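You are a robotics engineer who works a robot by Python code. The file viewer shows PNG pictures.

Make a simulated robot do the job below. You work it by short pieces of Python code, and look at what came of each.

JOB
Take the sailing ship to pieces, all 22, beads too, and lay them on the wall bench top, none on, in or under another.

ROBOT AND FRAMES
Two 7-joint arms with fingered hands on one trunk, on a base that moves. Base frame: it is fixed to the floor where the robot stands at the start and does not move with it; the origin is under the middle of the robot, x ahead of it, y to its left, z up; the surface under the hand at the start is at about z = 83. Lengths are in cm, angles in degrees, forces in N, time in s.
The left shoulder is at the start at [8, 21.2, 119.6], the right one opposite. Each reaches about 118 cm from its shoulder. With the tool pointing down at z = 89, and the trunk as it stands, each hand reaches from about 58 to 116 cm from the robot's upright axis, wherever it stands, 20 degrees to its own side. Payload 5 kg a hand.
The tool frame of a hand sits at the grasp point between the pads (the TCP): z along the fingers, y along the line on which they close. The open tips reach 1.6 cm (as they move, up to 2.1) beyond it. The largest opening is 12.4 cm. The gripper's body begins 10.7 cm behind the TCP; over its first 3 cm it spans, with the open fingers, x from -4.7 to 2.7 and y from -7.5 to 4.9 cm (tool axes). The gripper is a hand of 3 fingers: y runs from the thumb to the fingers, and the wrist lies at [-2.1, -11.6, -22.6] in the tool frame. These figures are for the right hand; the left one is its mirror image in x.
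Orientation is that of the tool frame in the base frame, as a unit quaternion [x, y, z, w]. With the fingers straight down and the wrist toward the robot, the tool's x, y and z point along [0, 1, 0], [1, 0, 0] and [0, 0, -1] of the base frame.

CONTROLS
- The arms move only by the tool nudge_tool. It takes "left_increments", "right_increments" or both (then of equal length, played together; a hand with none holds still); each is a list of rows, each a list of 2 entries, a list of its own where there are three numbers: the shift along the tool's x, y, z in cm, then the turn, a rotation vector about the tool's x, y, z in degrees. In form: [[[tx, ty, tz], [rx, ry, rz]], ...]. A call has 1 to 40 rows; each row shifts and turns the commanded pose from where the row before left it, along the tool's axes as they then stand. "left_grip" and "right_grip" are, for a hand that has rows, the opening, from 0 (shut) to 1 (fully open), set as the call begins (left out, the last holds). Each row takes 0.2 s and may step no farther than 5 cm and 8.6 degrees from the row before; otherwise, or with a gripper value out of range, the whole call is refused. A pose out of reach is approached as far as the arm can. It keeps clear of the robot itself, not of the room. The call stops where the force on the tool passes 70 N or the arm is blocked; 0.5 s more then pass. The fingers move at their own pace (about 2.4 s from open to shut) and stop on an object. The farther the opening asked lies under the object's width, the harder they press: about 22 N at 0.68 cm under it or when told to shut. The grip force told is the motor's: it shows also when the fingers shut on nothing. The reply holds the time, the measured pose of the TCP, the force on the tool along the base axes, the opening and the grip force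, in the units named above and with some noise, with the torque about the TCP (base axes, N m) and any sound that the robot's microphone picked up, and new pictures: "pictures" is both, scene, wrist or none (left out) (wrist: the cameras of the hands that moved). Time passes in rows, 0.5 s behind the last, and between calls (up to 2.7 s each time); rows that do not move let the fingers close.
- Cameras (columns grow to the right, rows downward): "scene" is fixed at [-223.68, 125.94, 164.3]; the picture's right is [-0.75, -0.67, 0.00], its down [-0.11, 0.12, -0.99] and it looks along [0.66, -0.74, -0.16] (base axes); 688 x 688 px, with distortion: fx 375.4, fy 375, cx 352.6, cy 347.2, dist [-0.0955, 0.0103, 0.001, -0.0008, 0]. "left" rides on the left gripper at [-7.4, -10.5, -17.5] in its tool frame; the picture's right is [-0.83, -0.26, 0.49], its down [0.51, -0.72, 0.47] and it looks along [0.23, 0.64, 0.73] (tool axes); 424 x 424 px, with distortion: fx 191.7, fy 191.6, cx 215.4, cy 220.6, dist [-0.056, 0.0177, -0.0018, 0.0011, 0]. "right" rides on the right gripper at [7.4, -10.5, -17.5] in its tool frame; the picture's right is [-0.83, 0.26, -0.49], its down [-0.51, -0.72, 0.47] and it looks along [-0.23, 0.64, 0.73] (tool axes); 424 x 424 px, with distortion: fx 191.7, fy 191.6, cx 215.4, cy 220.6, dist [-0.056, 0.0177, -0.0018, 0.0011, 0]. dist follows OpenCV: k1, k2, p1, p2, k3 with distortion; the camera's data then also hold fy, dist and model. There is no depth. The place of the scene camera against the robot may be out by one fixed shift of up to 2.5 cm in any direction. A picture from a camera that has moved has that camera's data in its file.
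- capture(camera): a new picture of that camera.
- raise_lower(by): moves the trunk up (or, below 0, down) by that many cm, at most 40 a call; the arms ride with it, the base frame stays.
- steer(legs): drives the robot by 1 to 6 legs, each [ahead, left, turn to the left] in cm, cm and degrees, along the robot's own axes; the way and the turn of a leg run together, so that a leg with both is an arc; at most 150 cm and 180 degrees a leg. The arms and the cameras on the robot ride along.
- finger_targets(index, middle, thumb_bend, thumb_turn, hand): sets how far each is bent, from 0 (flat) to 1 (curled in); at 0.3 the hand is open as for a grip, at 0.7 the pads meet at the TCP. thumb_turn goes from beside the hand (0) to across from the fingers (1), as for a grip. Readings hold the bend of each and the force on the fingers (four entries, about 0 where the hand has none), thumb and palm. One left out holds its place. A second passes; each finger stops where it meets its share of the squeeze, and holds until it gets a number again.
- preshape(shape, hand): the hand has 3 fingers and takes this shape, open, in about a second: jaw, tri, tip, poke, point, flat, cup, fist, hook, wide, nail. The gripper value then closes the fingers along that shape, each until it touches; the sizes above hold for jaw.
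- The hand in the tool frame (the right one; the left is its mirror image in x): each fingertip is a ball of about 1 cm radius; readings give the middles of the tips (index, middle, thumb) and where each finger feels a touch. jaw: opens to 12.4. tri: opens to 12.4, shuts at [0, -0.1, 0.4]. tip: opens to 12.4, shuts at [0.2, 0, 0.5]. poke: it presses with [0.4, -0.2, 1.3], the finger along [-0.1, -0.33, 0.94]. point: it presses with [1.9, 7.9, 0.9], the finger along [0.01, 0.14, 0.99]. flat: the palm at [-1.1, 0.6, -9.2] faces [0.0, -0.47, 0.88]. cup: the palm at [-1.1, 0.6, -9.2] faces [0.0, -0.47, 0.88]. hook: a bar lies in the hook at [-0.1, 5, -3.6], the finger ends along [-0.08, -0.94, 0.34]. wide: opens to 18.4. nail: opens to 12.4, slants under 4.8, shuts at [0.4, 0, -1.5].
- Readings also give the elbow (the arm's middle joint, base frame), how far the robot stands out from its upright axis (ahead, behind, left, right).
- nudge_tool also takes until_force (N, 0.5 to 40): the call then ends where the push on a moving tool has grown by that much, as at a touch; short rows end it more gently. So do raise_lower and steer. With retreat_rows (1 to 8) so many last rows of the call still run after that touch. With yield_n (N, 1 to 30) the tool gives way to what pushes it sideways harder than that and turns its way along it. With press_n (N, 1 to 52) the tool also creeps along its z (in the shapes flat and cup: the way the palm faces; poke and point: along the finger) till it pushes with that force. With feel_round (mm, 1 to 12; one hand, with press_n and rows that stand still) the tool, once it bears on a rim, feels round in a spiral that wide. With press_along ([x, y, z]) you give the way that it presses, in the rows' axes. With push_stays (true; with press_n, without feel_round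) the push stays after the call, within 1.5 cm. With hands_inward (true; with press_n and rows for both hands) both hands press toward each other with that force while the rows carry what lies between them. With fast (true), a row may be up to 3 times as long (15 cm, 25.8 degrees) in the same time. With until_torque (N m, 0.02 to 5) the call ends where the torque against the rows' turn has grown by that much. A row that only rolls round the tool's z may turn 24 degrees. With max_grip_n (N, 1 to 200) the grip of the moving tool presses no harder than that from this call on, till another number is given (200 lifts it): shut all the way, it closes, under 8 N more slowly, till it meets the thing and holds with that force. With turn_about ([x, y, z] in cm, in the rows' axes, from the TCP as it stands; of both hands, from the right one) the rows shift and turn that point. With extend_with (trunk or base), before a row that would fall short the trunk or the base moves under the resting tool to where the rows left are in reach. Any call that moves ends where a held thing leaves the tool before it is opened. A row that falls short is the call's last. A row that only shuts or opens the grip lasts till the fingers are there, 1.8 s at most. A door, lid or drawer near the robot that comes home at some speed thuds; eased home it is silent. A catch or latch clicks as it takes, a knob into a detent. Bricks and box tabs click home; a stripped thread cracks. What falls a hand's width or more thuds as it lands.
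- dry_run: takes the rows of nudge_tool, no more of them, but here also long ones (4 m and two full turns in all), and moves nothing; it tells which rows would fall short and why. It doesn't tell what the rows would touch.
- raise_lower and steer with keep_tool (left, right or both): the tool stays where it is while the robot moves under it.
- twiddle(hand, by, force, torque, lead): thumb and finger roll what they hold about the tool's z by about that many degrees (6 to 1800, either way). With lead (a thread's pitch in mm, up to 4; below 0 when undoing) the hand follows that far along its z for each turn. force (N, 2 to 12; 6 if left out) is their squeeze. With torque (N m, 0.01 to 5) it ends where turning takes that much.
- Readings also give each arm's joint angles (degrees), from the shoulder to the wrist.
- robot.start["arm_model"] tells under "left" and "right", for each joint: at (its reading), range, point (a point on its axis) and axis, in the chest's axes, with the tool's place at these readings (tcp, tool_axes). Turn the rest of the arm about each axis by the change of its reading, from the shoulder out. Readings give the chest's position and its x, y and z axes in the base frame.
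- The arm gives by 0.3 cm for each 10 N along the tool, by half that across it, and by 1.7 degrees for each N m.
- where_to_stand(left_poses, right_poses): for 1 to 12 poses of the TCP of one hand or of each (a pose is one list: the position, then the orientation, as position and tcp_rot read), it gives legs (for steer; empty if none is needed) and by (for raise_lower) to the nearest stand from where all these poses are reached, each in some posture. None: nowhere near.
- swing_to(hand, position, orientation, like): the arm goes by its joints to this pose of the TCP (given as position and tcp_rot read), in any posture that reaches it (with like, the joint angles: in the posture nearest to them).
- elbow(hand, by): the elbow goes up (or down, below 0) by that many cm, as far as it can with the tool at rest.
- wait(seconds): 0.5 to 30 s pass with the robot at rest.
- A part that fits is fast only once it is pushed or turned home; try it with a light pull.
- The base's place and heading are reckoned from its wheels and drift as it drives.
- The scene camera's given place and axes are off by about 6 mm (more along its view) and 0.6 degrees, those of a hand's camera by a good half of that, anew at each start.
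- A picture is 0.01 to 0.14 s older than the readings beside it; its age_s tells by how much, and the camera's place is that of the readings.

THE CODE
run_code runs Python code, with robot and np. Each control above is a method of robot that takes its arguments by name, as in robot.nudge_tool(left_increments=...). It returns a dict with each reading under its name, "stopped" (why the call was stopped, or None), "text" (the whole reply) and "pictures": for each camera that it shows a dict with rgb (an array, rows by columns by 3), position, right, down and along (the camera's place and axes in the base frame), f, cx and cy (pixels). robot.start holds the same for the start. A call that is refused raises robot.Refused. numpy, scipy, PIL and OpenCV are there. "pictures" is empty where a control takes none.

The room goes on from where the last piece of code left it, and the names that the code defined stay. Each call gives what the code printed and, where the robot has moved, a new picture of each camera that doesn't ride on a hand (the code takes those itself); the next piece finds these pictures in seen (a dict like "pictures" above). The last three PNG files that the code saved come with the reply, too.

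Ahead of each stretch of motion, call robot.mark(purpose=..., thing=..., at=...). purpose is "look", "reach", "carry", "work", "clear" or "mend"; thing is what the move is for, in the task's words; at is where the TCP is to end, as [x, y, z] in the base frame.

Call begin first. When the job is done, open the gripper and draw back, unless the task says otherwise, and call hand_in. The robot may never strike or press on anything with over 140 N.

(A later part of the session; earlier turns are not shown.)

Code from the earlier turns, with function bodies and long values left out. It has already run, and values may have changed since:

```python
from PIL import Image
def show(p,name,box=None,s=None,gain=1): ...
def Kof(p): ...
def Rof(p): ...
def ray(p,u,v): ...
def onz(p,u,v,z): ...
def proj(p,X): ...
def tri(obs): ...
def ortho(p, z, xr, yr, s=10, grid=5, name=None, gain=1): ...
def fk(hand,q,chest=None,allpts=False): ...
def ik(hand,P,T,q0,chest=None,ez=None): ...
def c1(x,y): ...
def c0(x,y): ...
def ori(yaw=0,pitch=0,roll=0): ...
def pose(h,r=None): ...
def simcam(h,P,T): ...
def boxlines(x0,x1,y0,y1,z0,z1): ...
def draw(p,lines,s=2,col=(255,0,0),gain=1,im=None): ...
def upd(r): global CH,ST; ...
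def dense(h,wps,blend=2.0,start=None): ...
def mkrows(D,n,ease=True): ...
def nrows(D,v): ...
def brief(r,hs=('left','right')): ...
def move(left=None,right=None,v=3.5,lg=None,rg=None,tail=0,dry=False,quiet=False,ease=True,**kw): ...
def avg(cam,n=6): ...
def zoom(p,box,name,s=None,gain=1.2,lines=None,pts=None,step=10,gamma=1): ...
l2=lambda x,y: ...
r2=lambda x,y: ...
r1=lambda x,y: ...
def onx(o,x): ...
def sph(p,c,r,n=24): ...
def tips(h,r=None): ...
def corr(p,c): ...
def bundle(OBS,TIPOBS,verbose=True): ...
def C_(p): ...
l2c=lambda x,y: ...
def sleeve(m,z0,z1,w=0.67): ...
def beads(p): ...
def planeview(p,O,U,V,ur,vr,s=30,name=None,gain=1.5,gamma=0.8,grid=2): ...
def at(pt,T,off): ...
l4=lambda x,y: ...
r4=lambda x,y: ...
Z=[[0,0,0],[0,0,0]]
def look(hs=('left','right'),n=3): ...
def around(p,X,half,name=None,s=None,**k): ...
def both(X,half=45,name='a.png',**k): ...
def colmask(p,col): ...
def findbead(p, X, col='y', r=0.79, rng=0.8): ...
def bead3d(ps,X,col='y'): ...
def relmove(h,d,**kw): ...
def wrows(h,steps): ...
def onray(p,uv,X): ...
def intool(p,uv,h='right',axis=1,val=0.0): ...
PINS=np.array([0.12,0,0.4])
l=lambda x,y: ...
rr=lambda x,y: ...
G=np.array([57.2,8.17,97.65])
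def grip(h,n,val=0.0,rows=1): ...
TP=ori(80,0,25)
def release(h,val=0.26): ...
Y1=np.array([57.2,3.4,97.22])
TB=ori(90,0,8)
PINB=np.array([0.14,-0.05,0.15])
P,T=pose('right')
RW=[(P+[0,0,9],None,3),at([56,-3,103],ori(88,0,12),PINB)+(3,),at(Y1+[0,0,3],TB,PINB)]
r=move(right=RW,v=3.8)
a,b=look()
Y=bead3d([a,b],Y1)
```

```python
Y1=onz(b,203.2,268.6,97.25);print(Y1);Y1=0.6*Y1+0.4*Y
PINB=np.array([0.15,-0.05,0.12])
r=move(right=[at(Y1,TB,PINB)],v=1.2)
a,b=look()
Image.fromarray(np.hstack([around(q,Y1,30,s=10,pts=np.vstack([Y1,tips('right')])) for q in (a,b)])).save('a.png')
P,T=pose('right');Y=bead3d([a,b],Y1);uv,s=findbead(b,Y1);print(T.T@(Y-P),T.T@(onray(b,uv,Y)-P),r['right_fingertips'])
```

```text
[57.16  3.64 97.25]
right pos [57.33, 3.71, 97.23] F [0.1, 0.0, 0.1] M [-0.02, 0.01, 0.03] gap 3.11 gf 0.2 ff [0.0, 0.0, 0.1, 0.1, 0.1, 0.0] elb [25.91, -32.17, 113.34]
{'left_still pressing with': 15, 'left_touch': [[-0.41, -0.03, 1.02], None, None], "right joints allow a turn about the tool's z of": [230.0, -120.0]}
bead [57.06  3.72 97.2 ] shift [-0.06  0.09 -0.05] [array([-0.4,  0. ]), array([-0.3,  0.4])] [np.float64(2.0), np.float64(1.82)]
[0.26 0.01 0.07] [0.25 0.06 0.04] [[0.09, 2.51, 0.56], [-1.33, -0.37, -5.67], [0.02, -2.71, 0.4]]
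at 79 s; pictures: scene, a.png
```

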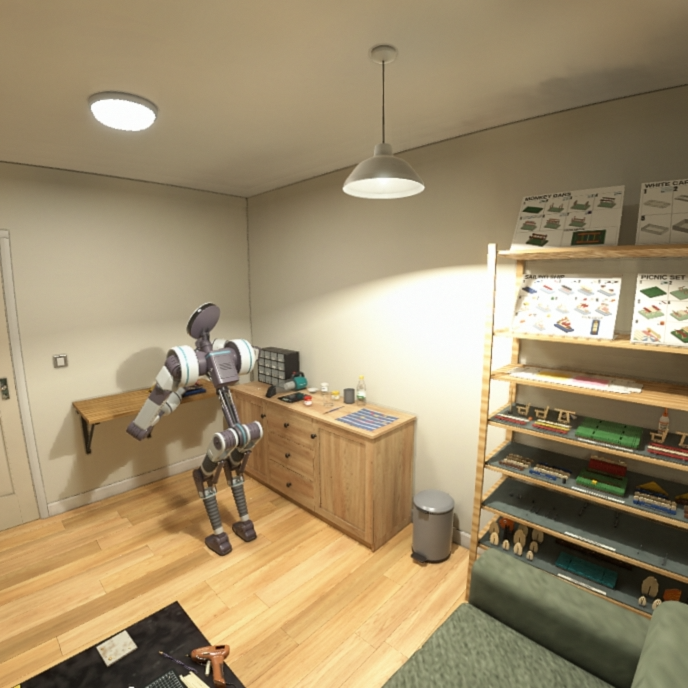

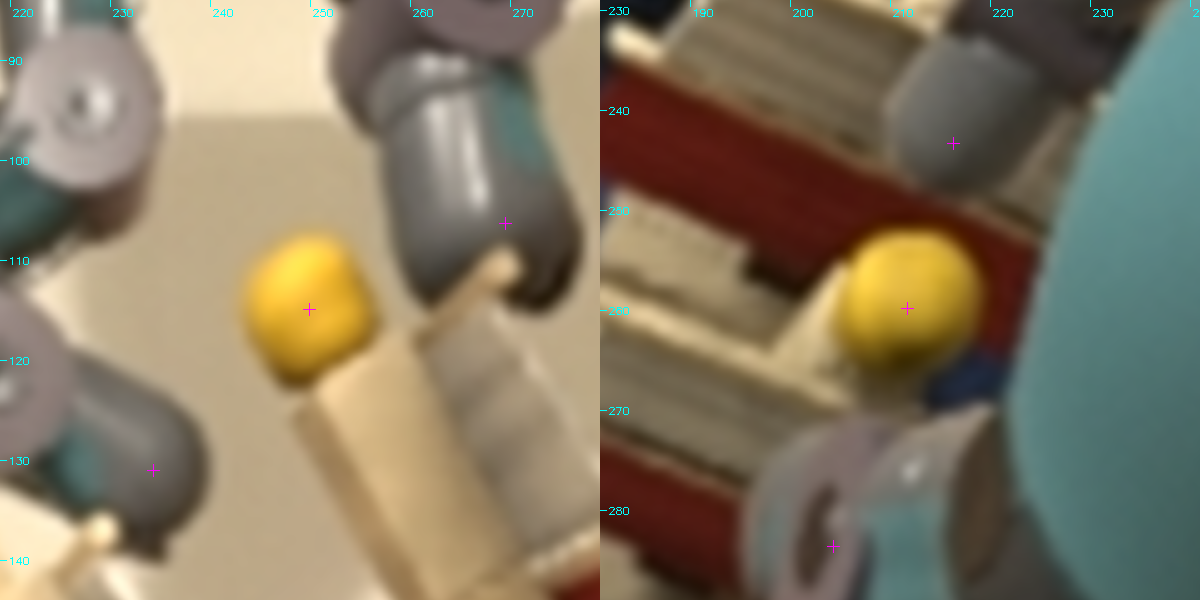

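```python
robot.mark(purpose="work",thing="pull the yellow bead off the fore mast",at=[57.3,3.7,99.0])
r=grip('right',10,rows=4)
def centred(r,h='right',tol=0.2):
    t=r.get(h+'_touch');f=r[h+'_fingertips']
    if not t or t[0] is None or t[2] is None: return False
    off=(t[0][0]+t[2][0]-f[0][0]-f[2][0])/2;print('off',round(off,2));return abs(off)<tol
if centred(r):
    r=upd(robot.nudge_tool(right_increments=wrows('right',[[0,0,.2],[0,0,.2]]),until_force=14));brief(r);print(r['right_fingertips'])
    if centred(r,tol=0.25):
        r=upd(robot.nudge_tool(right_increments=wrows('right',[[0,0,.25]]*4),until_force=14));brief(r);print(r['right_fingertips'])
        if r['right_ft_force'][2]>-2 and r['right_finger forces'][0]>2:
            r=upd(robot.nudge_tool(right_increments=wrows('right',[[0,0,.6]]*2),max_grip_n=5));brief(r,['right']);print(r['right_fingertips'])
both(Y1+[0,0,1],half=35);
```

```text
right pos [57.51, 3.57, 97.69] F [2.0, 0.1, 8.2] M [0.02, 0.01, -0.03] gap 0.55 gf 2.7 ff [0.0, 0.0, 0.0, 0.1, 0.0, 0.0] elb [26.33, -31.84, 113.56]
{'left_mean force': [-0.14, -0.89, 14.58], 'left_still pressing with': 15, 'left_touch': [[-0.42, 0.24, 1.08], None, None], 'right_mean force': [0.85, -0.12, 2.05], "right joints allow a turn about the tool's z of": [230.0, -120.0], 'heard': 'pop'}
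[[0.33, 0.85, 0.43], [-1.31, -0.38, -6.23], [-0.18, -1.09, 0.19]]
at 83 s; pictures: scene, a.png
```

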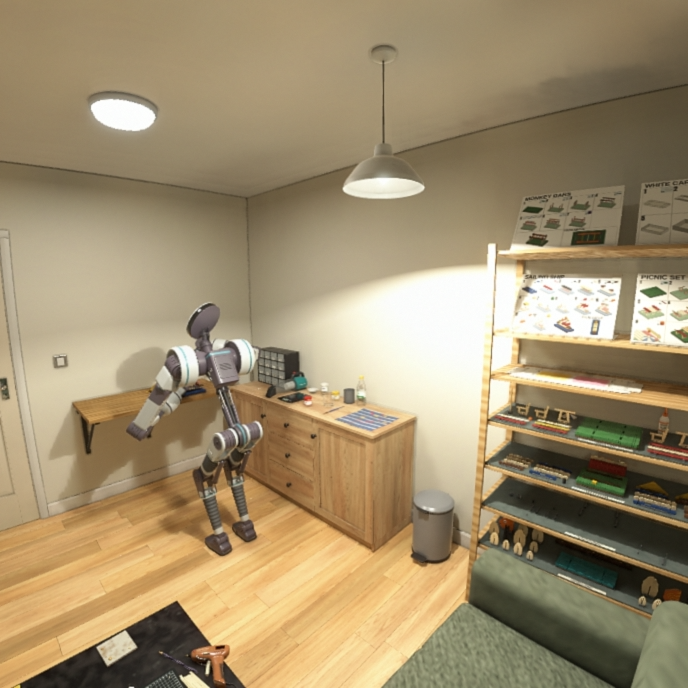

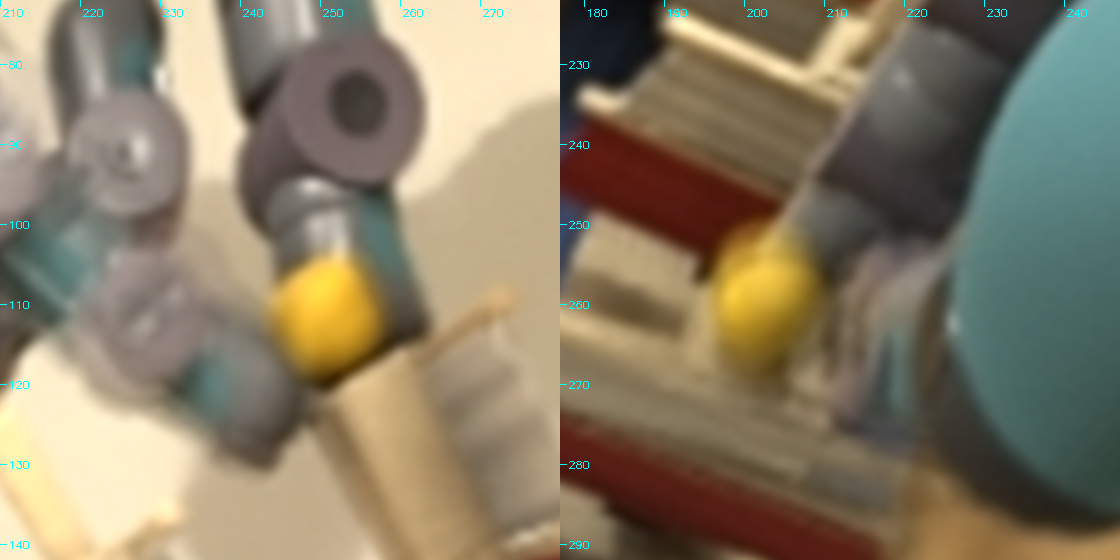

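```python
r=upd(robot.wait(seconds=0.5));brief(r);print(r['right_fingertips'])
a,b=look()
zoom(a,(160,60,400,280),'a.png',pts=tips('right'));zoom(b,(130,200,270,380),'b.png',pts=tips('right'));
```

```text
left pos [51.85, 16.87, 86.24] F [-0.5, 0.2, 15.6] M [-0.07, -0.02, -0.02] gap 0.01 gf 0.1 ff [14.3, 0.0, 0.0, 0.1, 0.1, 0.1] elb [11.92, 59.61, 80.82]
right pos [57.42, 3.58, 97.23] F [0.1, 1.3, 0.4] M [0.01, 0.04, -0.02] gap 0.0 gf 10.4 ff [0.0, 0.0, 0.0, 0.0, 0.1, 0.1] elb [26.17, -31.83, 113.33]
{'left_mean force': [0.07, -0.53, 15.77], 'left_still pressing with': 15, 'left_touch': [[-0.38, 0.01, 1.06], None, None], 'right_mean force': [1.57, 1.16, 0.99]}
[[0.57, -0.21, 0.16], [-1.29, -0.27, -7.18], [-0.76, 0.05, 0.0]]
at 88 s; pictures: scene, a.png, b.png
```

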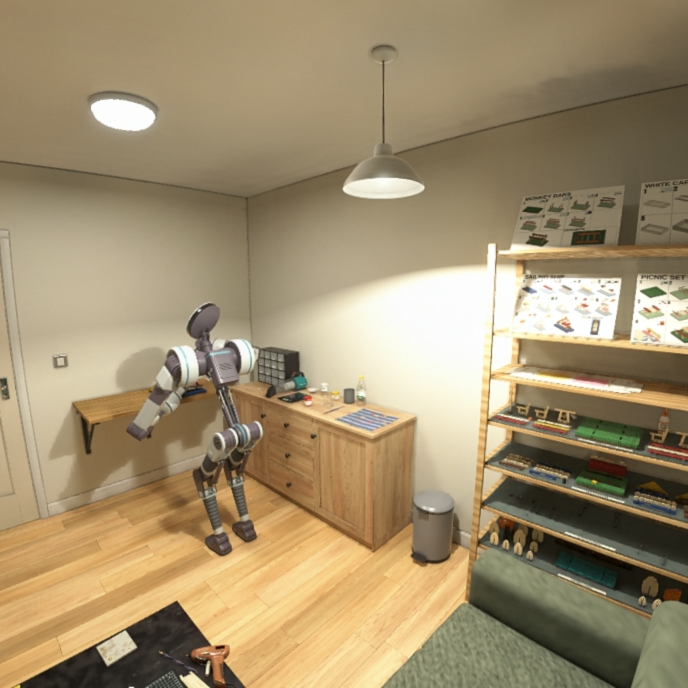

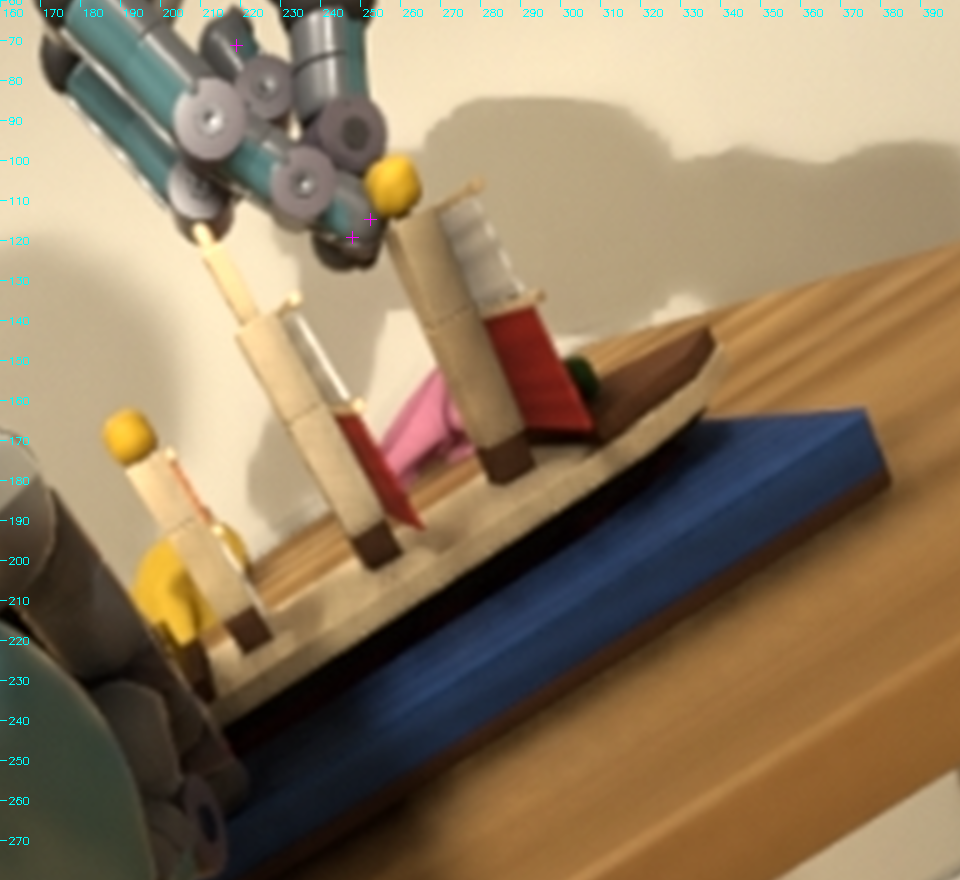

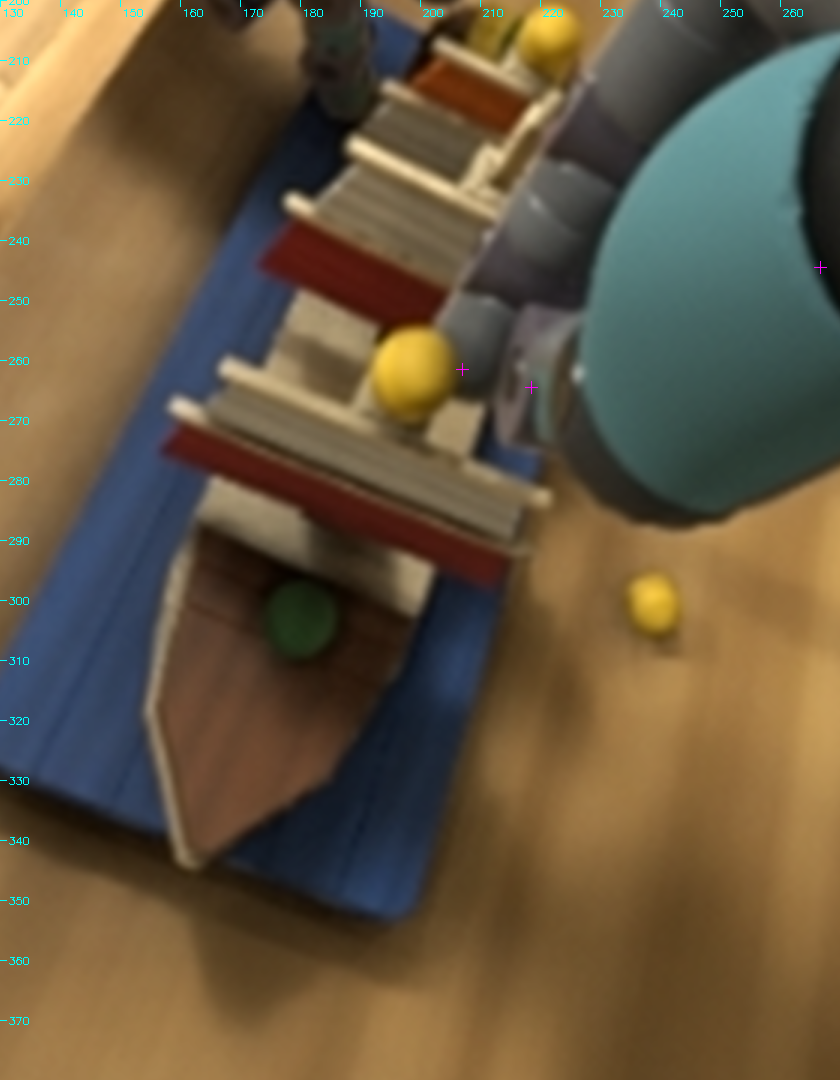

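```python
robot.mark(purpose="mend",thing="yellow bead of the fore mast",at=[59.4,4.2,97.3])
r=upd(robot.nudge_tool(right_increments=wrows('right',[[0.2,0.06,0]]*10)));brief(r);print(r['right_fingertips'])
a,b=look()
zoom(a,(160,60,400,280),'a.png',pts=tips('right'));zoom(b,(130,200,270,380),'b.png',pts=tips('right'));
```

```text
STOPPED: stopped in row 2 (right hand): the held thing left the tool; the commanded pose is now the measured one
left pos [51.8, 16.87, 86.21] F [0.0, -0.3, 15.9] M [-0.11, -0.15, 0.0] gap 0.01 gf 0.0 ff [16.9, 0.0, 0.1, 0.0, 0.0, 0.0] elb [11.92, 59.61, 80.82]
right pos [57.34, 3.66, 97.41] F [1.9, 1.2, 1.0] M [-0.03, -0.01, 0.03] gap 0.0 gf 9.8 ff [0.0, 0.1, 0.0, 0.0, 0.0, 0.0] elb [26.19, -31.98, 113.61]
{'left_still pressing with': 15, 'left_touch': [[-0.38, 0.11, 1.03], None, None], "right joints allow a turn about the tool's z of": [230.0, -120.0], 'stopped in row 2 (right hand)': 'the held thing left the tool; the commanded pose is now the measured one'}
[[0.55, -0.34, 0.24], [-1.44, -0.15, -7.21], [-0.95, 0.0, -0.03]]
at 91 s; pictures: scene, a.png, b.png
```

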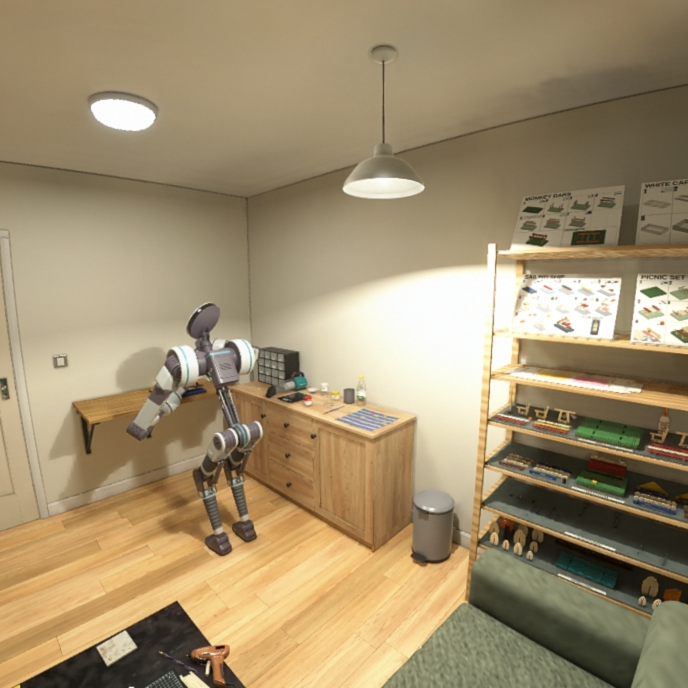

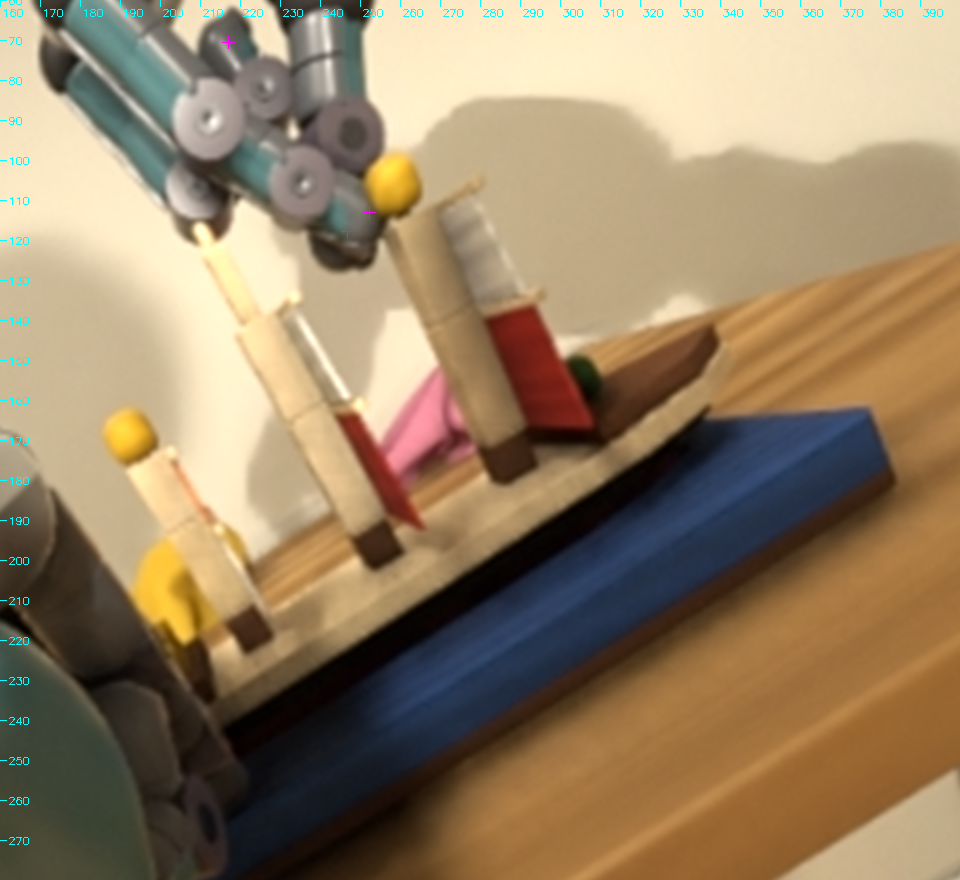

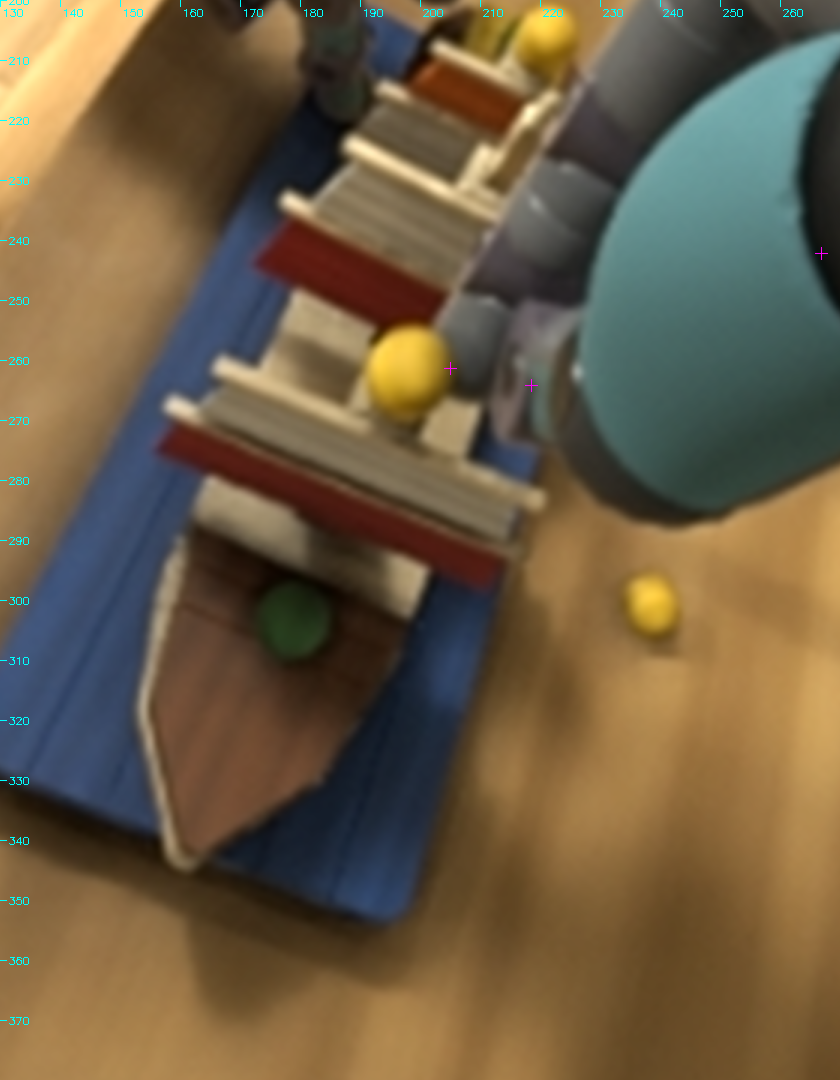

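```python
r=upd(robot.nudge_tool(right_increments=wrows('right',[[0.2,0.06,0]]*10)));brief(r);print(r['right_fingertips'])
a,b=look()
zoom(a,(160,60,400,280),'a.png',pts=tips('right'));zoom(b,(130,200,270,380),'b.png',pts=tips('right'));
```

```text
left pos [51.84, 16.9, 86.24] F [1.1, -0.5, 14.5] M [-0.06, -0.08, -0.01] gap 0.01 gf 0.1 ff [14.3, 0.1, 0.0, 0.0, 0.1, 0.0] elb [11.92, 59.61, 80.82]
right pos [59.55, 4.37, 97.45] F [-0.8, -0.5, 0.0] M [-0.02, 0.0, 0.0] gap 0.0 gf 10.0 ff [0.1, 0.0, 0.0, 0.0, 0.1, 0.0] elb [27.52, -30.08, 113.25]
{'left_still pressing with': 15, 'left_touch': [[-0.35, 0.01, 0.99], None, None], "right joints allow a turn about the tool's z of": [230.0, -110.0]}
[[0.53, -0.28, 0.23], [-1.32, -0.37, -7.08], [-0.79, 0.06, 0.02]]
at 97 s; pictures: scene, a.png, b.png
```

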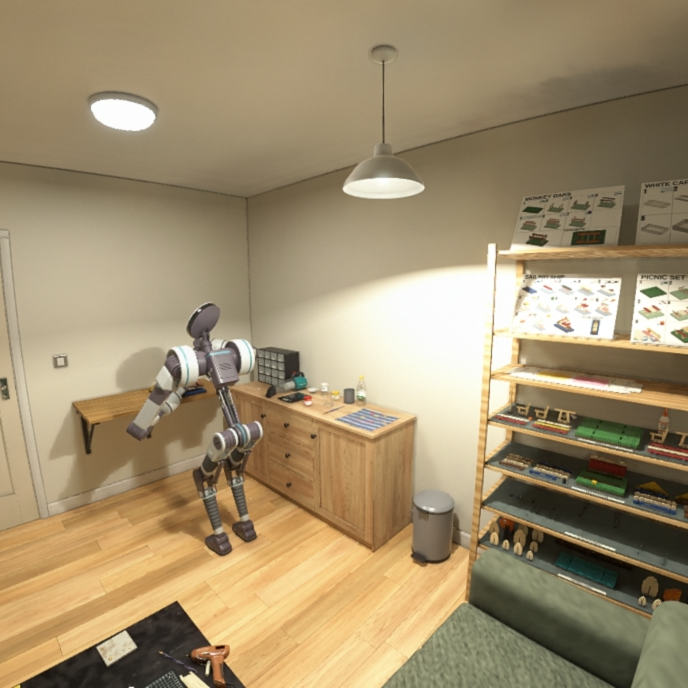

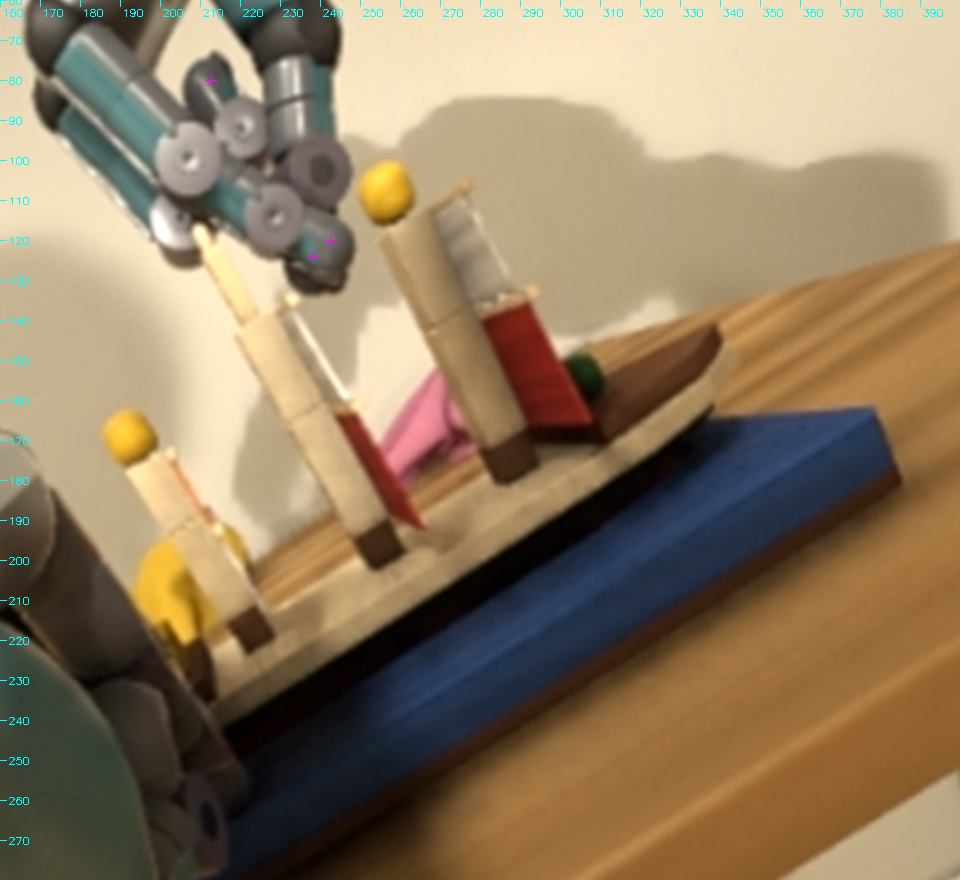

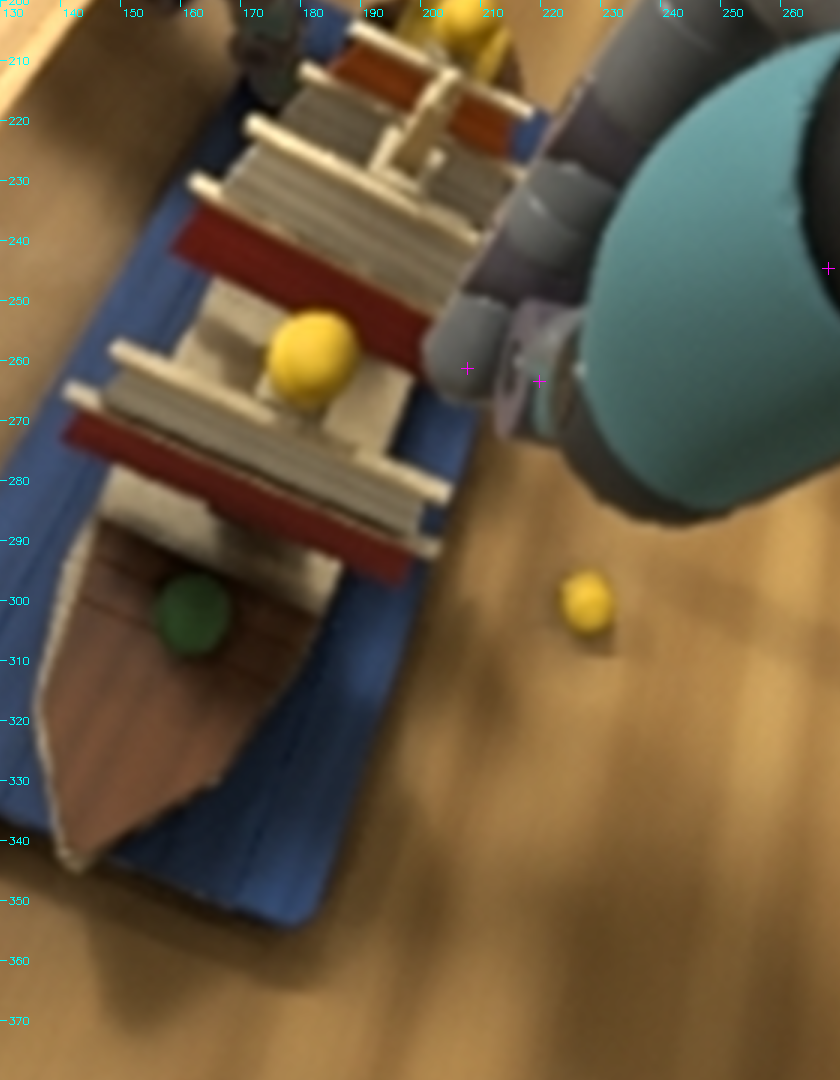

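```python
Y=bead3d([a,b],[56.3,3.2,97.5]);uv,s=findbead(b,Y);Y1=0.5*Y+0.5*onray(b,uv,Y);print(Y1)
TB=ori(88,0,3);PINB=np.array([0.13,-0.05,0.36])
P,T=pose('right')
robot.mark(purpose="reach",thing="loose yellow bead of the fore mast",at=list(map(float,at(Y1,TB,PINB)[0])))
r=upd(robot.nudge_tool(right_increments=wrows('right',[[0,0,.6],[0,0,0.9]]),right_grip=0.26));brief(r,['right'])
r=move(right=[at(Y1+[0,0,1.3],TB,PINB)+(1,),at(Y1,TB,PINB)],v=1.3)
a,b=look()
Image.fromarray(np.hstack([around(q,Y1,30,s=10,pts=np.vstack([Y1,tips('right')])) for q in (a,b)])).save('a.png')
P,T=pose('right');Y=bead3d([a,b],Y1);uv,s=findbead(b,Y1);print(T.T@(Y-P),T.T@(onray(b,uv,Y)-P),r['right_fingertips'])
```

```text
bead [56.31  2.95 97.27] shift [ 0.01 -0.25 -0.23] [array([-1. ,  0.2]), array([-0.8,  0.9])] [np.float64(2.07), np.float64(2.0)]
[56.33  3.   97.29]
right pos [59.43, 4.38, 98.82] F [0.1, 0.4, -0.7] M [0.0, 0.0, -0.04] gap 2.63 gf 0.1 ff [0.1, 0.0, 0.0, 0.0, 0.0, 0.1] elb [27.68, -30.45, 113.74]
{'left_still pressing with': 15, 'left_touch': [[-0.35, 0.06, 0.99], None, None], "right joints allow a turn about the tool's z of": [230.0, -110.0]}
right pos [56.48, 3.04, 97.68] F [0.5, -0.5, -0.2] M [0.0, -0.03, 0.02] gap 3.2 gf 0.0 ff [0.1, 0.0, 0.1, 0.1, 0.1, 0.1] elb [24.05, -34.35, 113.55]
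{'left_still pressing with': 15, 'left_touch': [[-0.38, -0.01, 0.9], None, None], "right joints allow a turn about the tool's z of": [220.0, -130.0]}
bead [56.52  3.05 97.31] shift [0.19 0.05 0.02] [array([-1.4,  0.1]), array([-1. ,  1.1])] [np.float64(2.06), np.float64(2.01)]
[-0.06  0.01  0.36] [-0.1   0.15  0.27] [[0.17, 2.47, 0.49], [-1.37, -0.43, -5.65], [-0.03, -2.66, 0.3]]
at 99 s; pictures: scene, a.png
```

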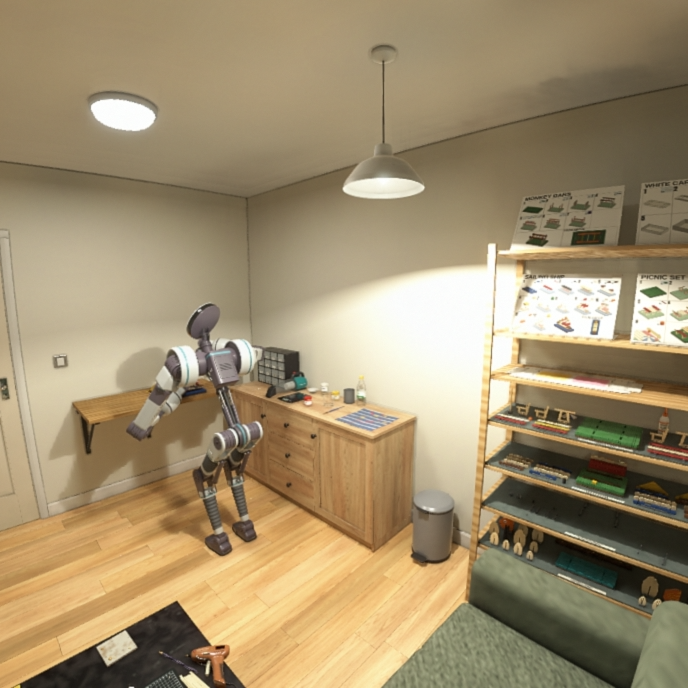

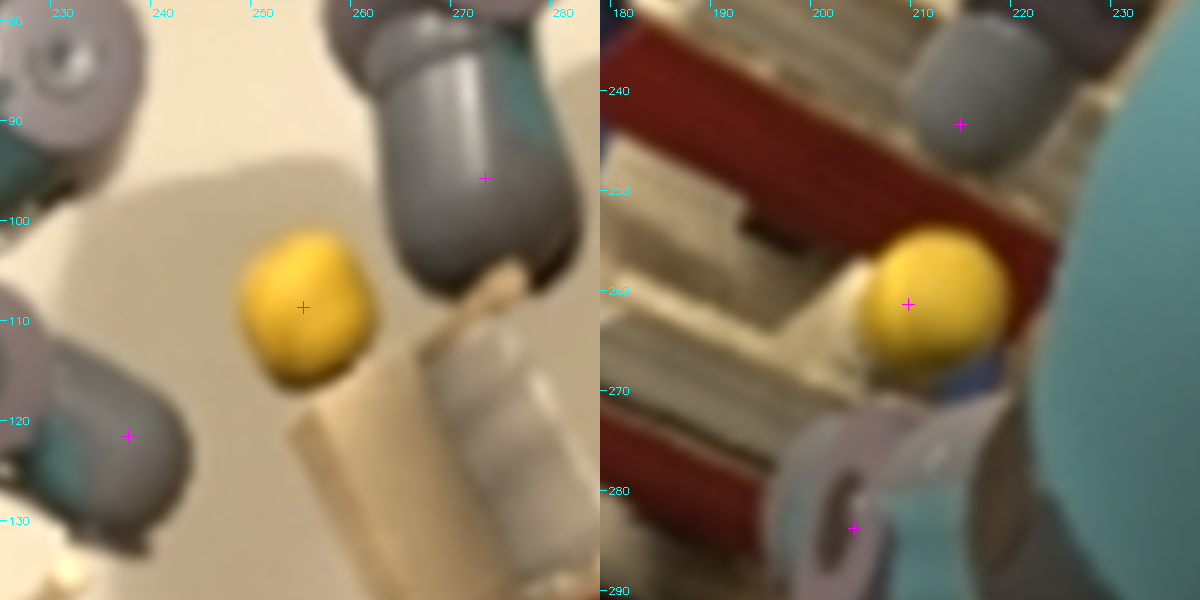

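```python
robot.mark(purpose="carry",thing="yellow bead of the fore mast",at=[72,14,84.7])
r=upd(robot.nudge_tool(right_increments=[[[-0.13,0,0],[0,0,0]]]+[Z]*4,right_grip=0.0,max_grip_n=4));brief(r,['right']);print(r['right_fingertips'])
if not (r.get('right_touch') and r['right_finger forces'][0]>1.2):
    r=upd(robot.nudge_tool(right_increments=[Z]*3));brief(r,['right']);print(r['right_fingertips'])
if centred(r,tol=0.25):
    r=upd(robot.nudge_tool(right_increments=wrows('right',[[0,0,.2],[0,0,.3],[0,0,.4],[0,0,.5],[0,0,.4]])));brief(r,['right']);print(r['right_fingertips']);centred(r)
both(Y1+[0,0,1],half=35);
```

```text
right pos [56.69, 2.95, 97.67] F [-0.1, -0.3, 0.2] M [-0.01, 0.02, 0.03] gap 1.34 gf 3.7 ff [3.1, 0.1, 0.1, 0.1, 3.2, 0.0] elb [24.05, -34.35, 113.55]
{'left_mean force': [0.52, -0.56, 14.32], 'left_still pressing with': 15, 'left_touch': [[-0.31, -0.08, 1.0], None, None], 'right_mean force': [-0.17, -0.12, 0.2], 'right_touch': [[0.18, 0.72, 0.41], None, [0.03, -0.65, 0.31]], "right joints allow a turn about the tool's z of": [210.0, -130.0]}
[[0.26, 1.5, 0.52], [-1.35, -0.45, -6.06], [0.0, -1.52, 0.26]]
off -0.03
right pos [56.61, 3.01, 99.51] F [0.7, -0.3, -0.2] M [0.02, -0.03, -0.03] gap 0.86 gf 4.2 ff [1.8, 0.1, 0.0, 0.0, 1.7, 0.1] elb [24.32, -33.97, 113.98]
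{'left_still pressing with': 15, 'left_touch': [[-0.39, 0.1, 0.97], None, None], 'right_touch': [[0.34, 0.71, 0.45], None, [0.15, -0.71, 0.2]], "right joints allow a turn about the tool's z of": [210.0, -130.0]}
[[0.43, 1.25, 0.54], [-1.27, -0.4, -6.61], [-0.03, -1.33, 0.28]]
off 0.04
at 102 s; pictures: scene, a.png
```

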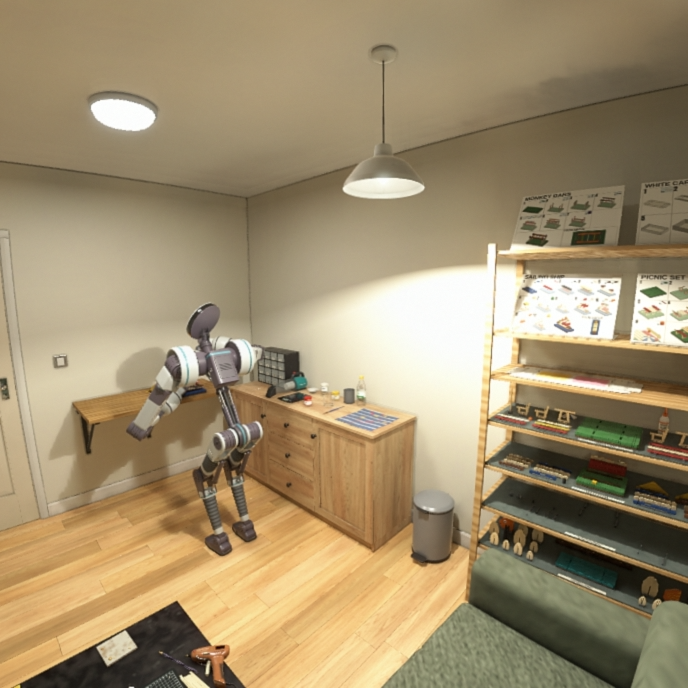

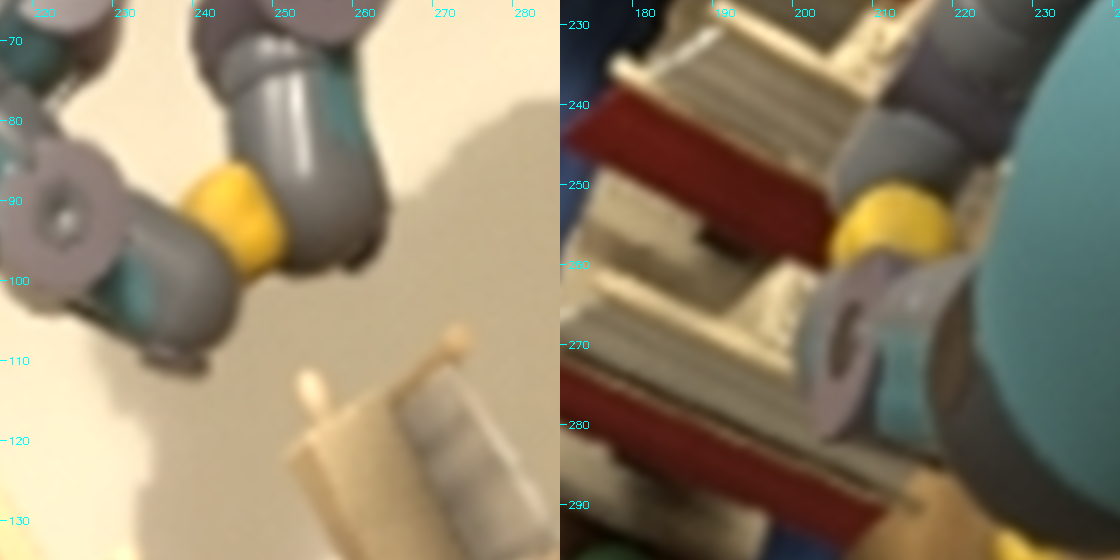

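```python
def setdown(h,dist=1.4,f=1.8,v=0.3):
    P,T=pose(h);n=int(round(dist/v))
    r=upd(robot.nudge_tool(**{h+'_increments':wrows(h,[[0,0,-v]]*n)},until_force=f));brief(r,[h]);return r
TP=ori(70,0,0)
P,T=pose('right')
r=move(right=[(P+[6,0,0.8],None,3),([74,3,93],TP,4),([74,3,85.4],TP)],v=3.3)
if r['stopped'] is None:
    r=setdown('right',1.0)
    robot.mark(purpose="clear",thing="yellow bead of the fore mast",at=[74,3,90])
    release('right')
b,=look(['right']);zoom(b,(130,190,280,340),'a.png');
```

```text
right pos [73.95, 2.84, 85.49] F [-0.3, -0.9, -0.9] M [-0.01, 0.02, -0.02] gap 0.84 gf 4.5 ff [2.3, 0.1, 0.0, 0.1, 2.3, 0.0] elb [30.81, -24.6, 108.99]
{'left_still pressing with': 15, 'left_touch': [[-0.37, 0.02, 1.01], None, None], 'right_touch': [[0.25, 0.71, 0.41], None, [0.12, -0.73, 0.27]], "right joints allow a turn about the tool's z of": [200.0, -50.0]}
STOPPED: stopped in row 3 (right hand): the force on the tool changed by as much as was asked; the commanded pose now lies on the row's line, as far along as the tool got
right pos [73.96, 2.94, 84.71] F [0.1, -0.3, 0.1] M [-0.01, 0.01, 0.02] gap 1.04 gf 4.0 ff [2.3, 0.0, 0.1, 0.1, 2.2, 0.1] elb [30.6, -24.35, 108.51]
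{'left_still pressing with': 15, 'left_touch': [[-0.42, 0.03, 0.98], None, None], 'right_touch': [[0.34, 0.77, 0.4], None, [0.26, -0.59, 0.28]], "right joints allow a turn about the tool's z of": [200.0, -40.0], 'stopped in row 3 (right hand)': "the force on the tool changed by as much as was asked; the commanded pose now lies on the row's line, as far along as the tool got"}
at 109 s; pictures: scene, a.png
```

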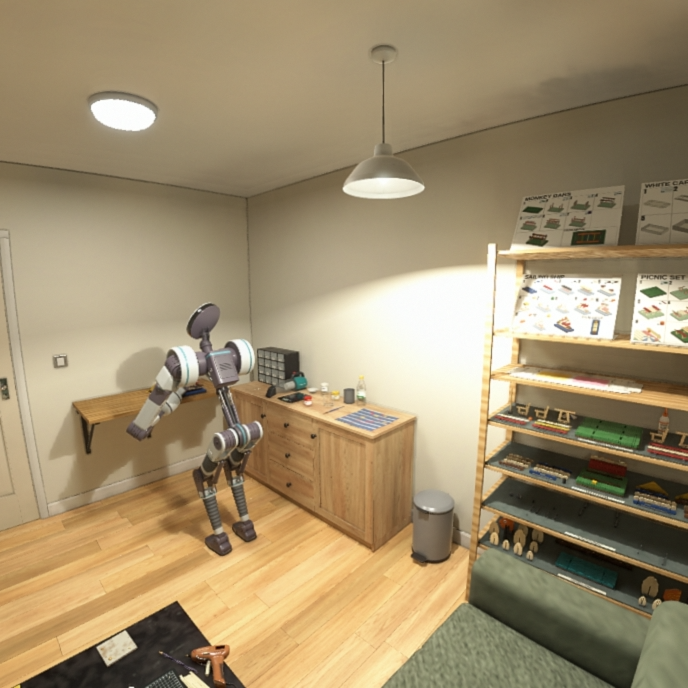

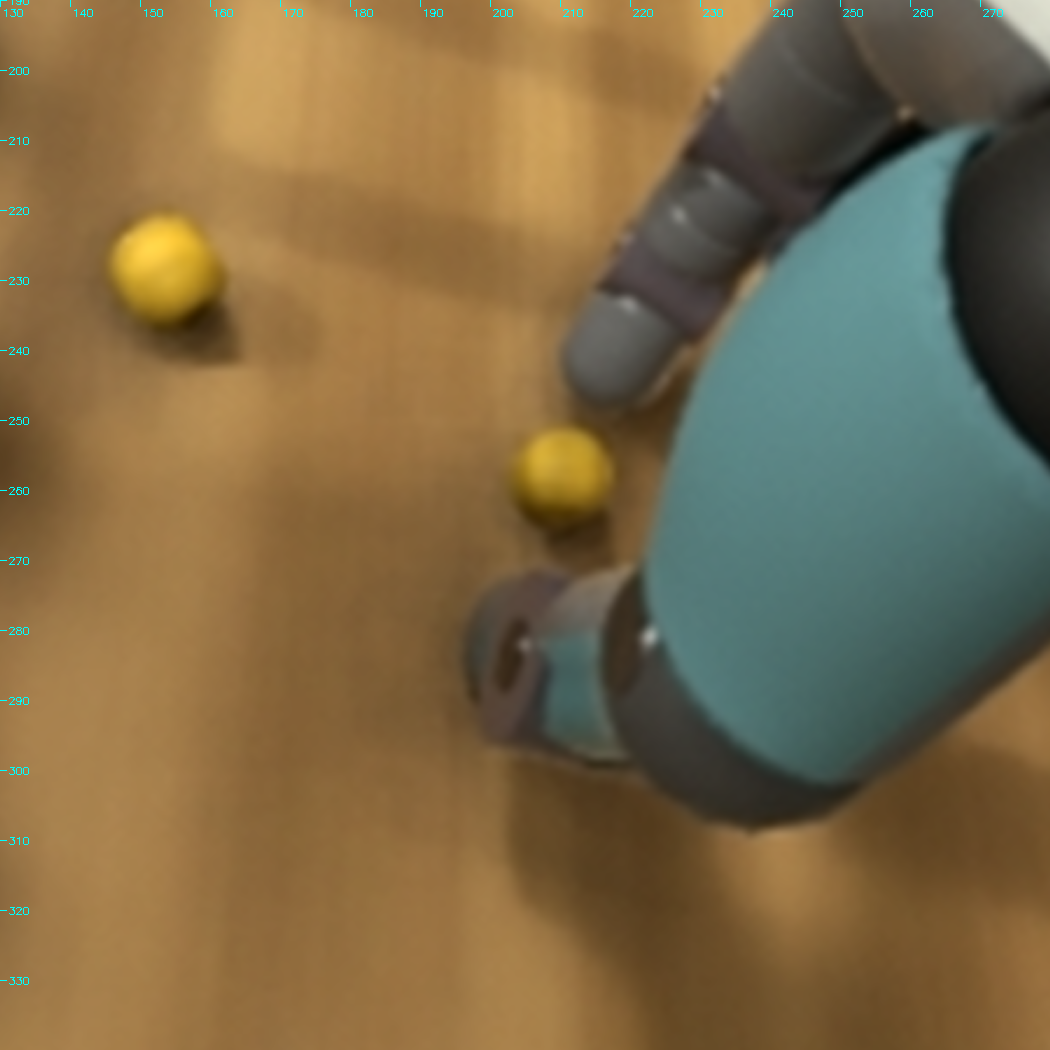

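```python
SH=dict(x=56.5,y=8.0,yaw=-1.5)
def mast(m,z=0):
    t=np.radians(SH['yaw']);d={1:-5,2:0,3:5,'g1':-8,'g2':9}[m]
    return np.array([SH['x']-d*np.sin(t),SH['y']+d*np.cos(t),z])
TOP={1:97.15,2:99.55,3:95.6}
def mastlines():
    return [(mast(m,88.1),mast(m,TOP[m])) for m in (1,2,3)]
def view(h='right',X=None,name='a.png'):
    a,b=look()
    ex=np.array([mast('g1',89.45),mast('g2',91.0),mast(3,95.72)])
    i1=zoom(a,(175,90,345,240),None,s=4,lines=mastlines(),pts=ex)
    u,v=proj(b,mast(2,93) if X is None else X)[0]
    i2=zoom(b,(int(u)-45,int(v)-50,int(u)+45,int(v)+70),None,s=5,lines=mastlines(),pts=ex)
    Image.fromarray(np.hstack([i1,i2])).save(name);return a,b
TS=ori(90+SH['yaw'],0,25)
P,T=pose('right');G=mast(2,95.4)+[0,-0.1,0]
robot.mark(purpose="reach",thing="white sail of the main mast",at=list(map(float,at(G,TS,PINS)[0])))
r=move(right=[(P+[0,0,7],None,3),at(G+[7,0,7],ori(85,0,20),PINS)+(3,),at(G+[1.2,0,3.6],TS,PINS)],v=3.6)
a,b=view()
```

```text
right pos [57.85, 7.84, 99.21] F [-0.6, 0.0, 0.4] M [-0.01, -0.03, -0.01] gap 3.35 gf 0.1 ff [0.0, 0.0, 0.0, 0.1, 0.0, 0.0] elb [30.78, -25.42, 112.65]
{'left_still pressing with': 15, 'left_touch': [[-0.42, 0.06, 1.03], None, None], "right joints allow a turn about the tool's z of": [210.0, -40.0]}
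at 111 s; pictures: scene, a.png
```

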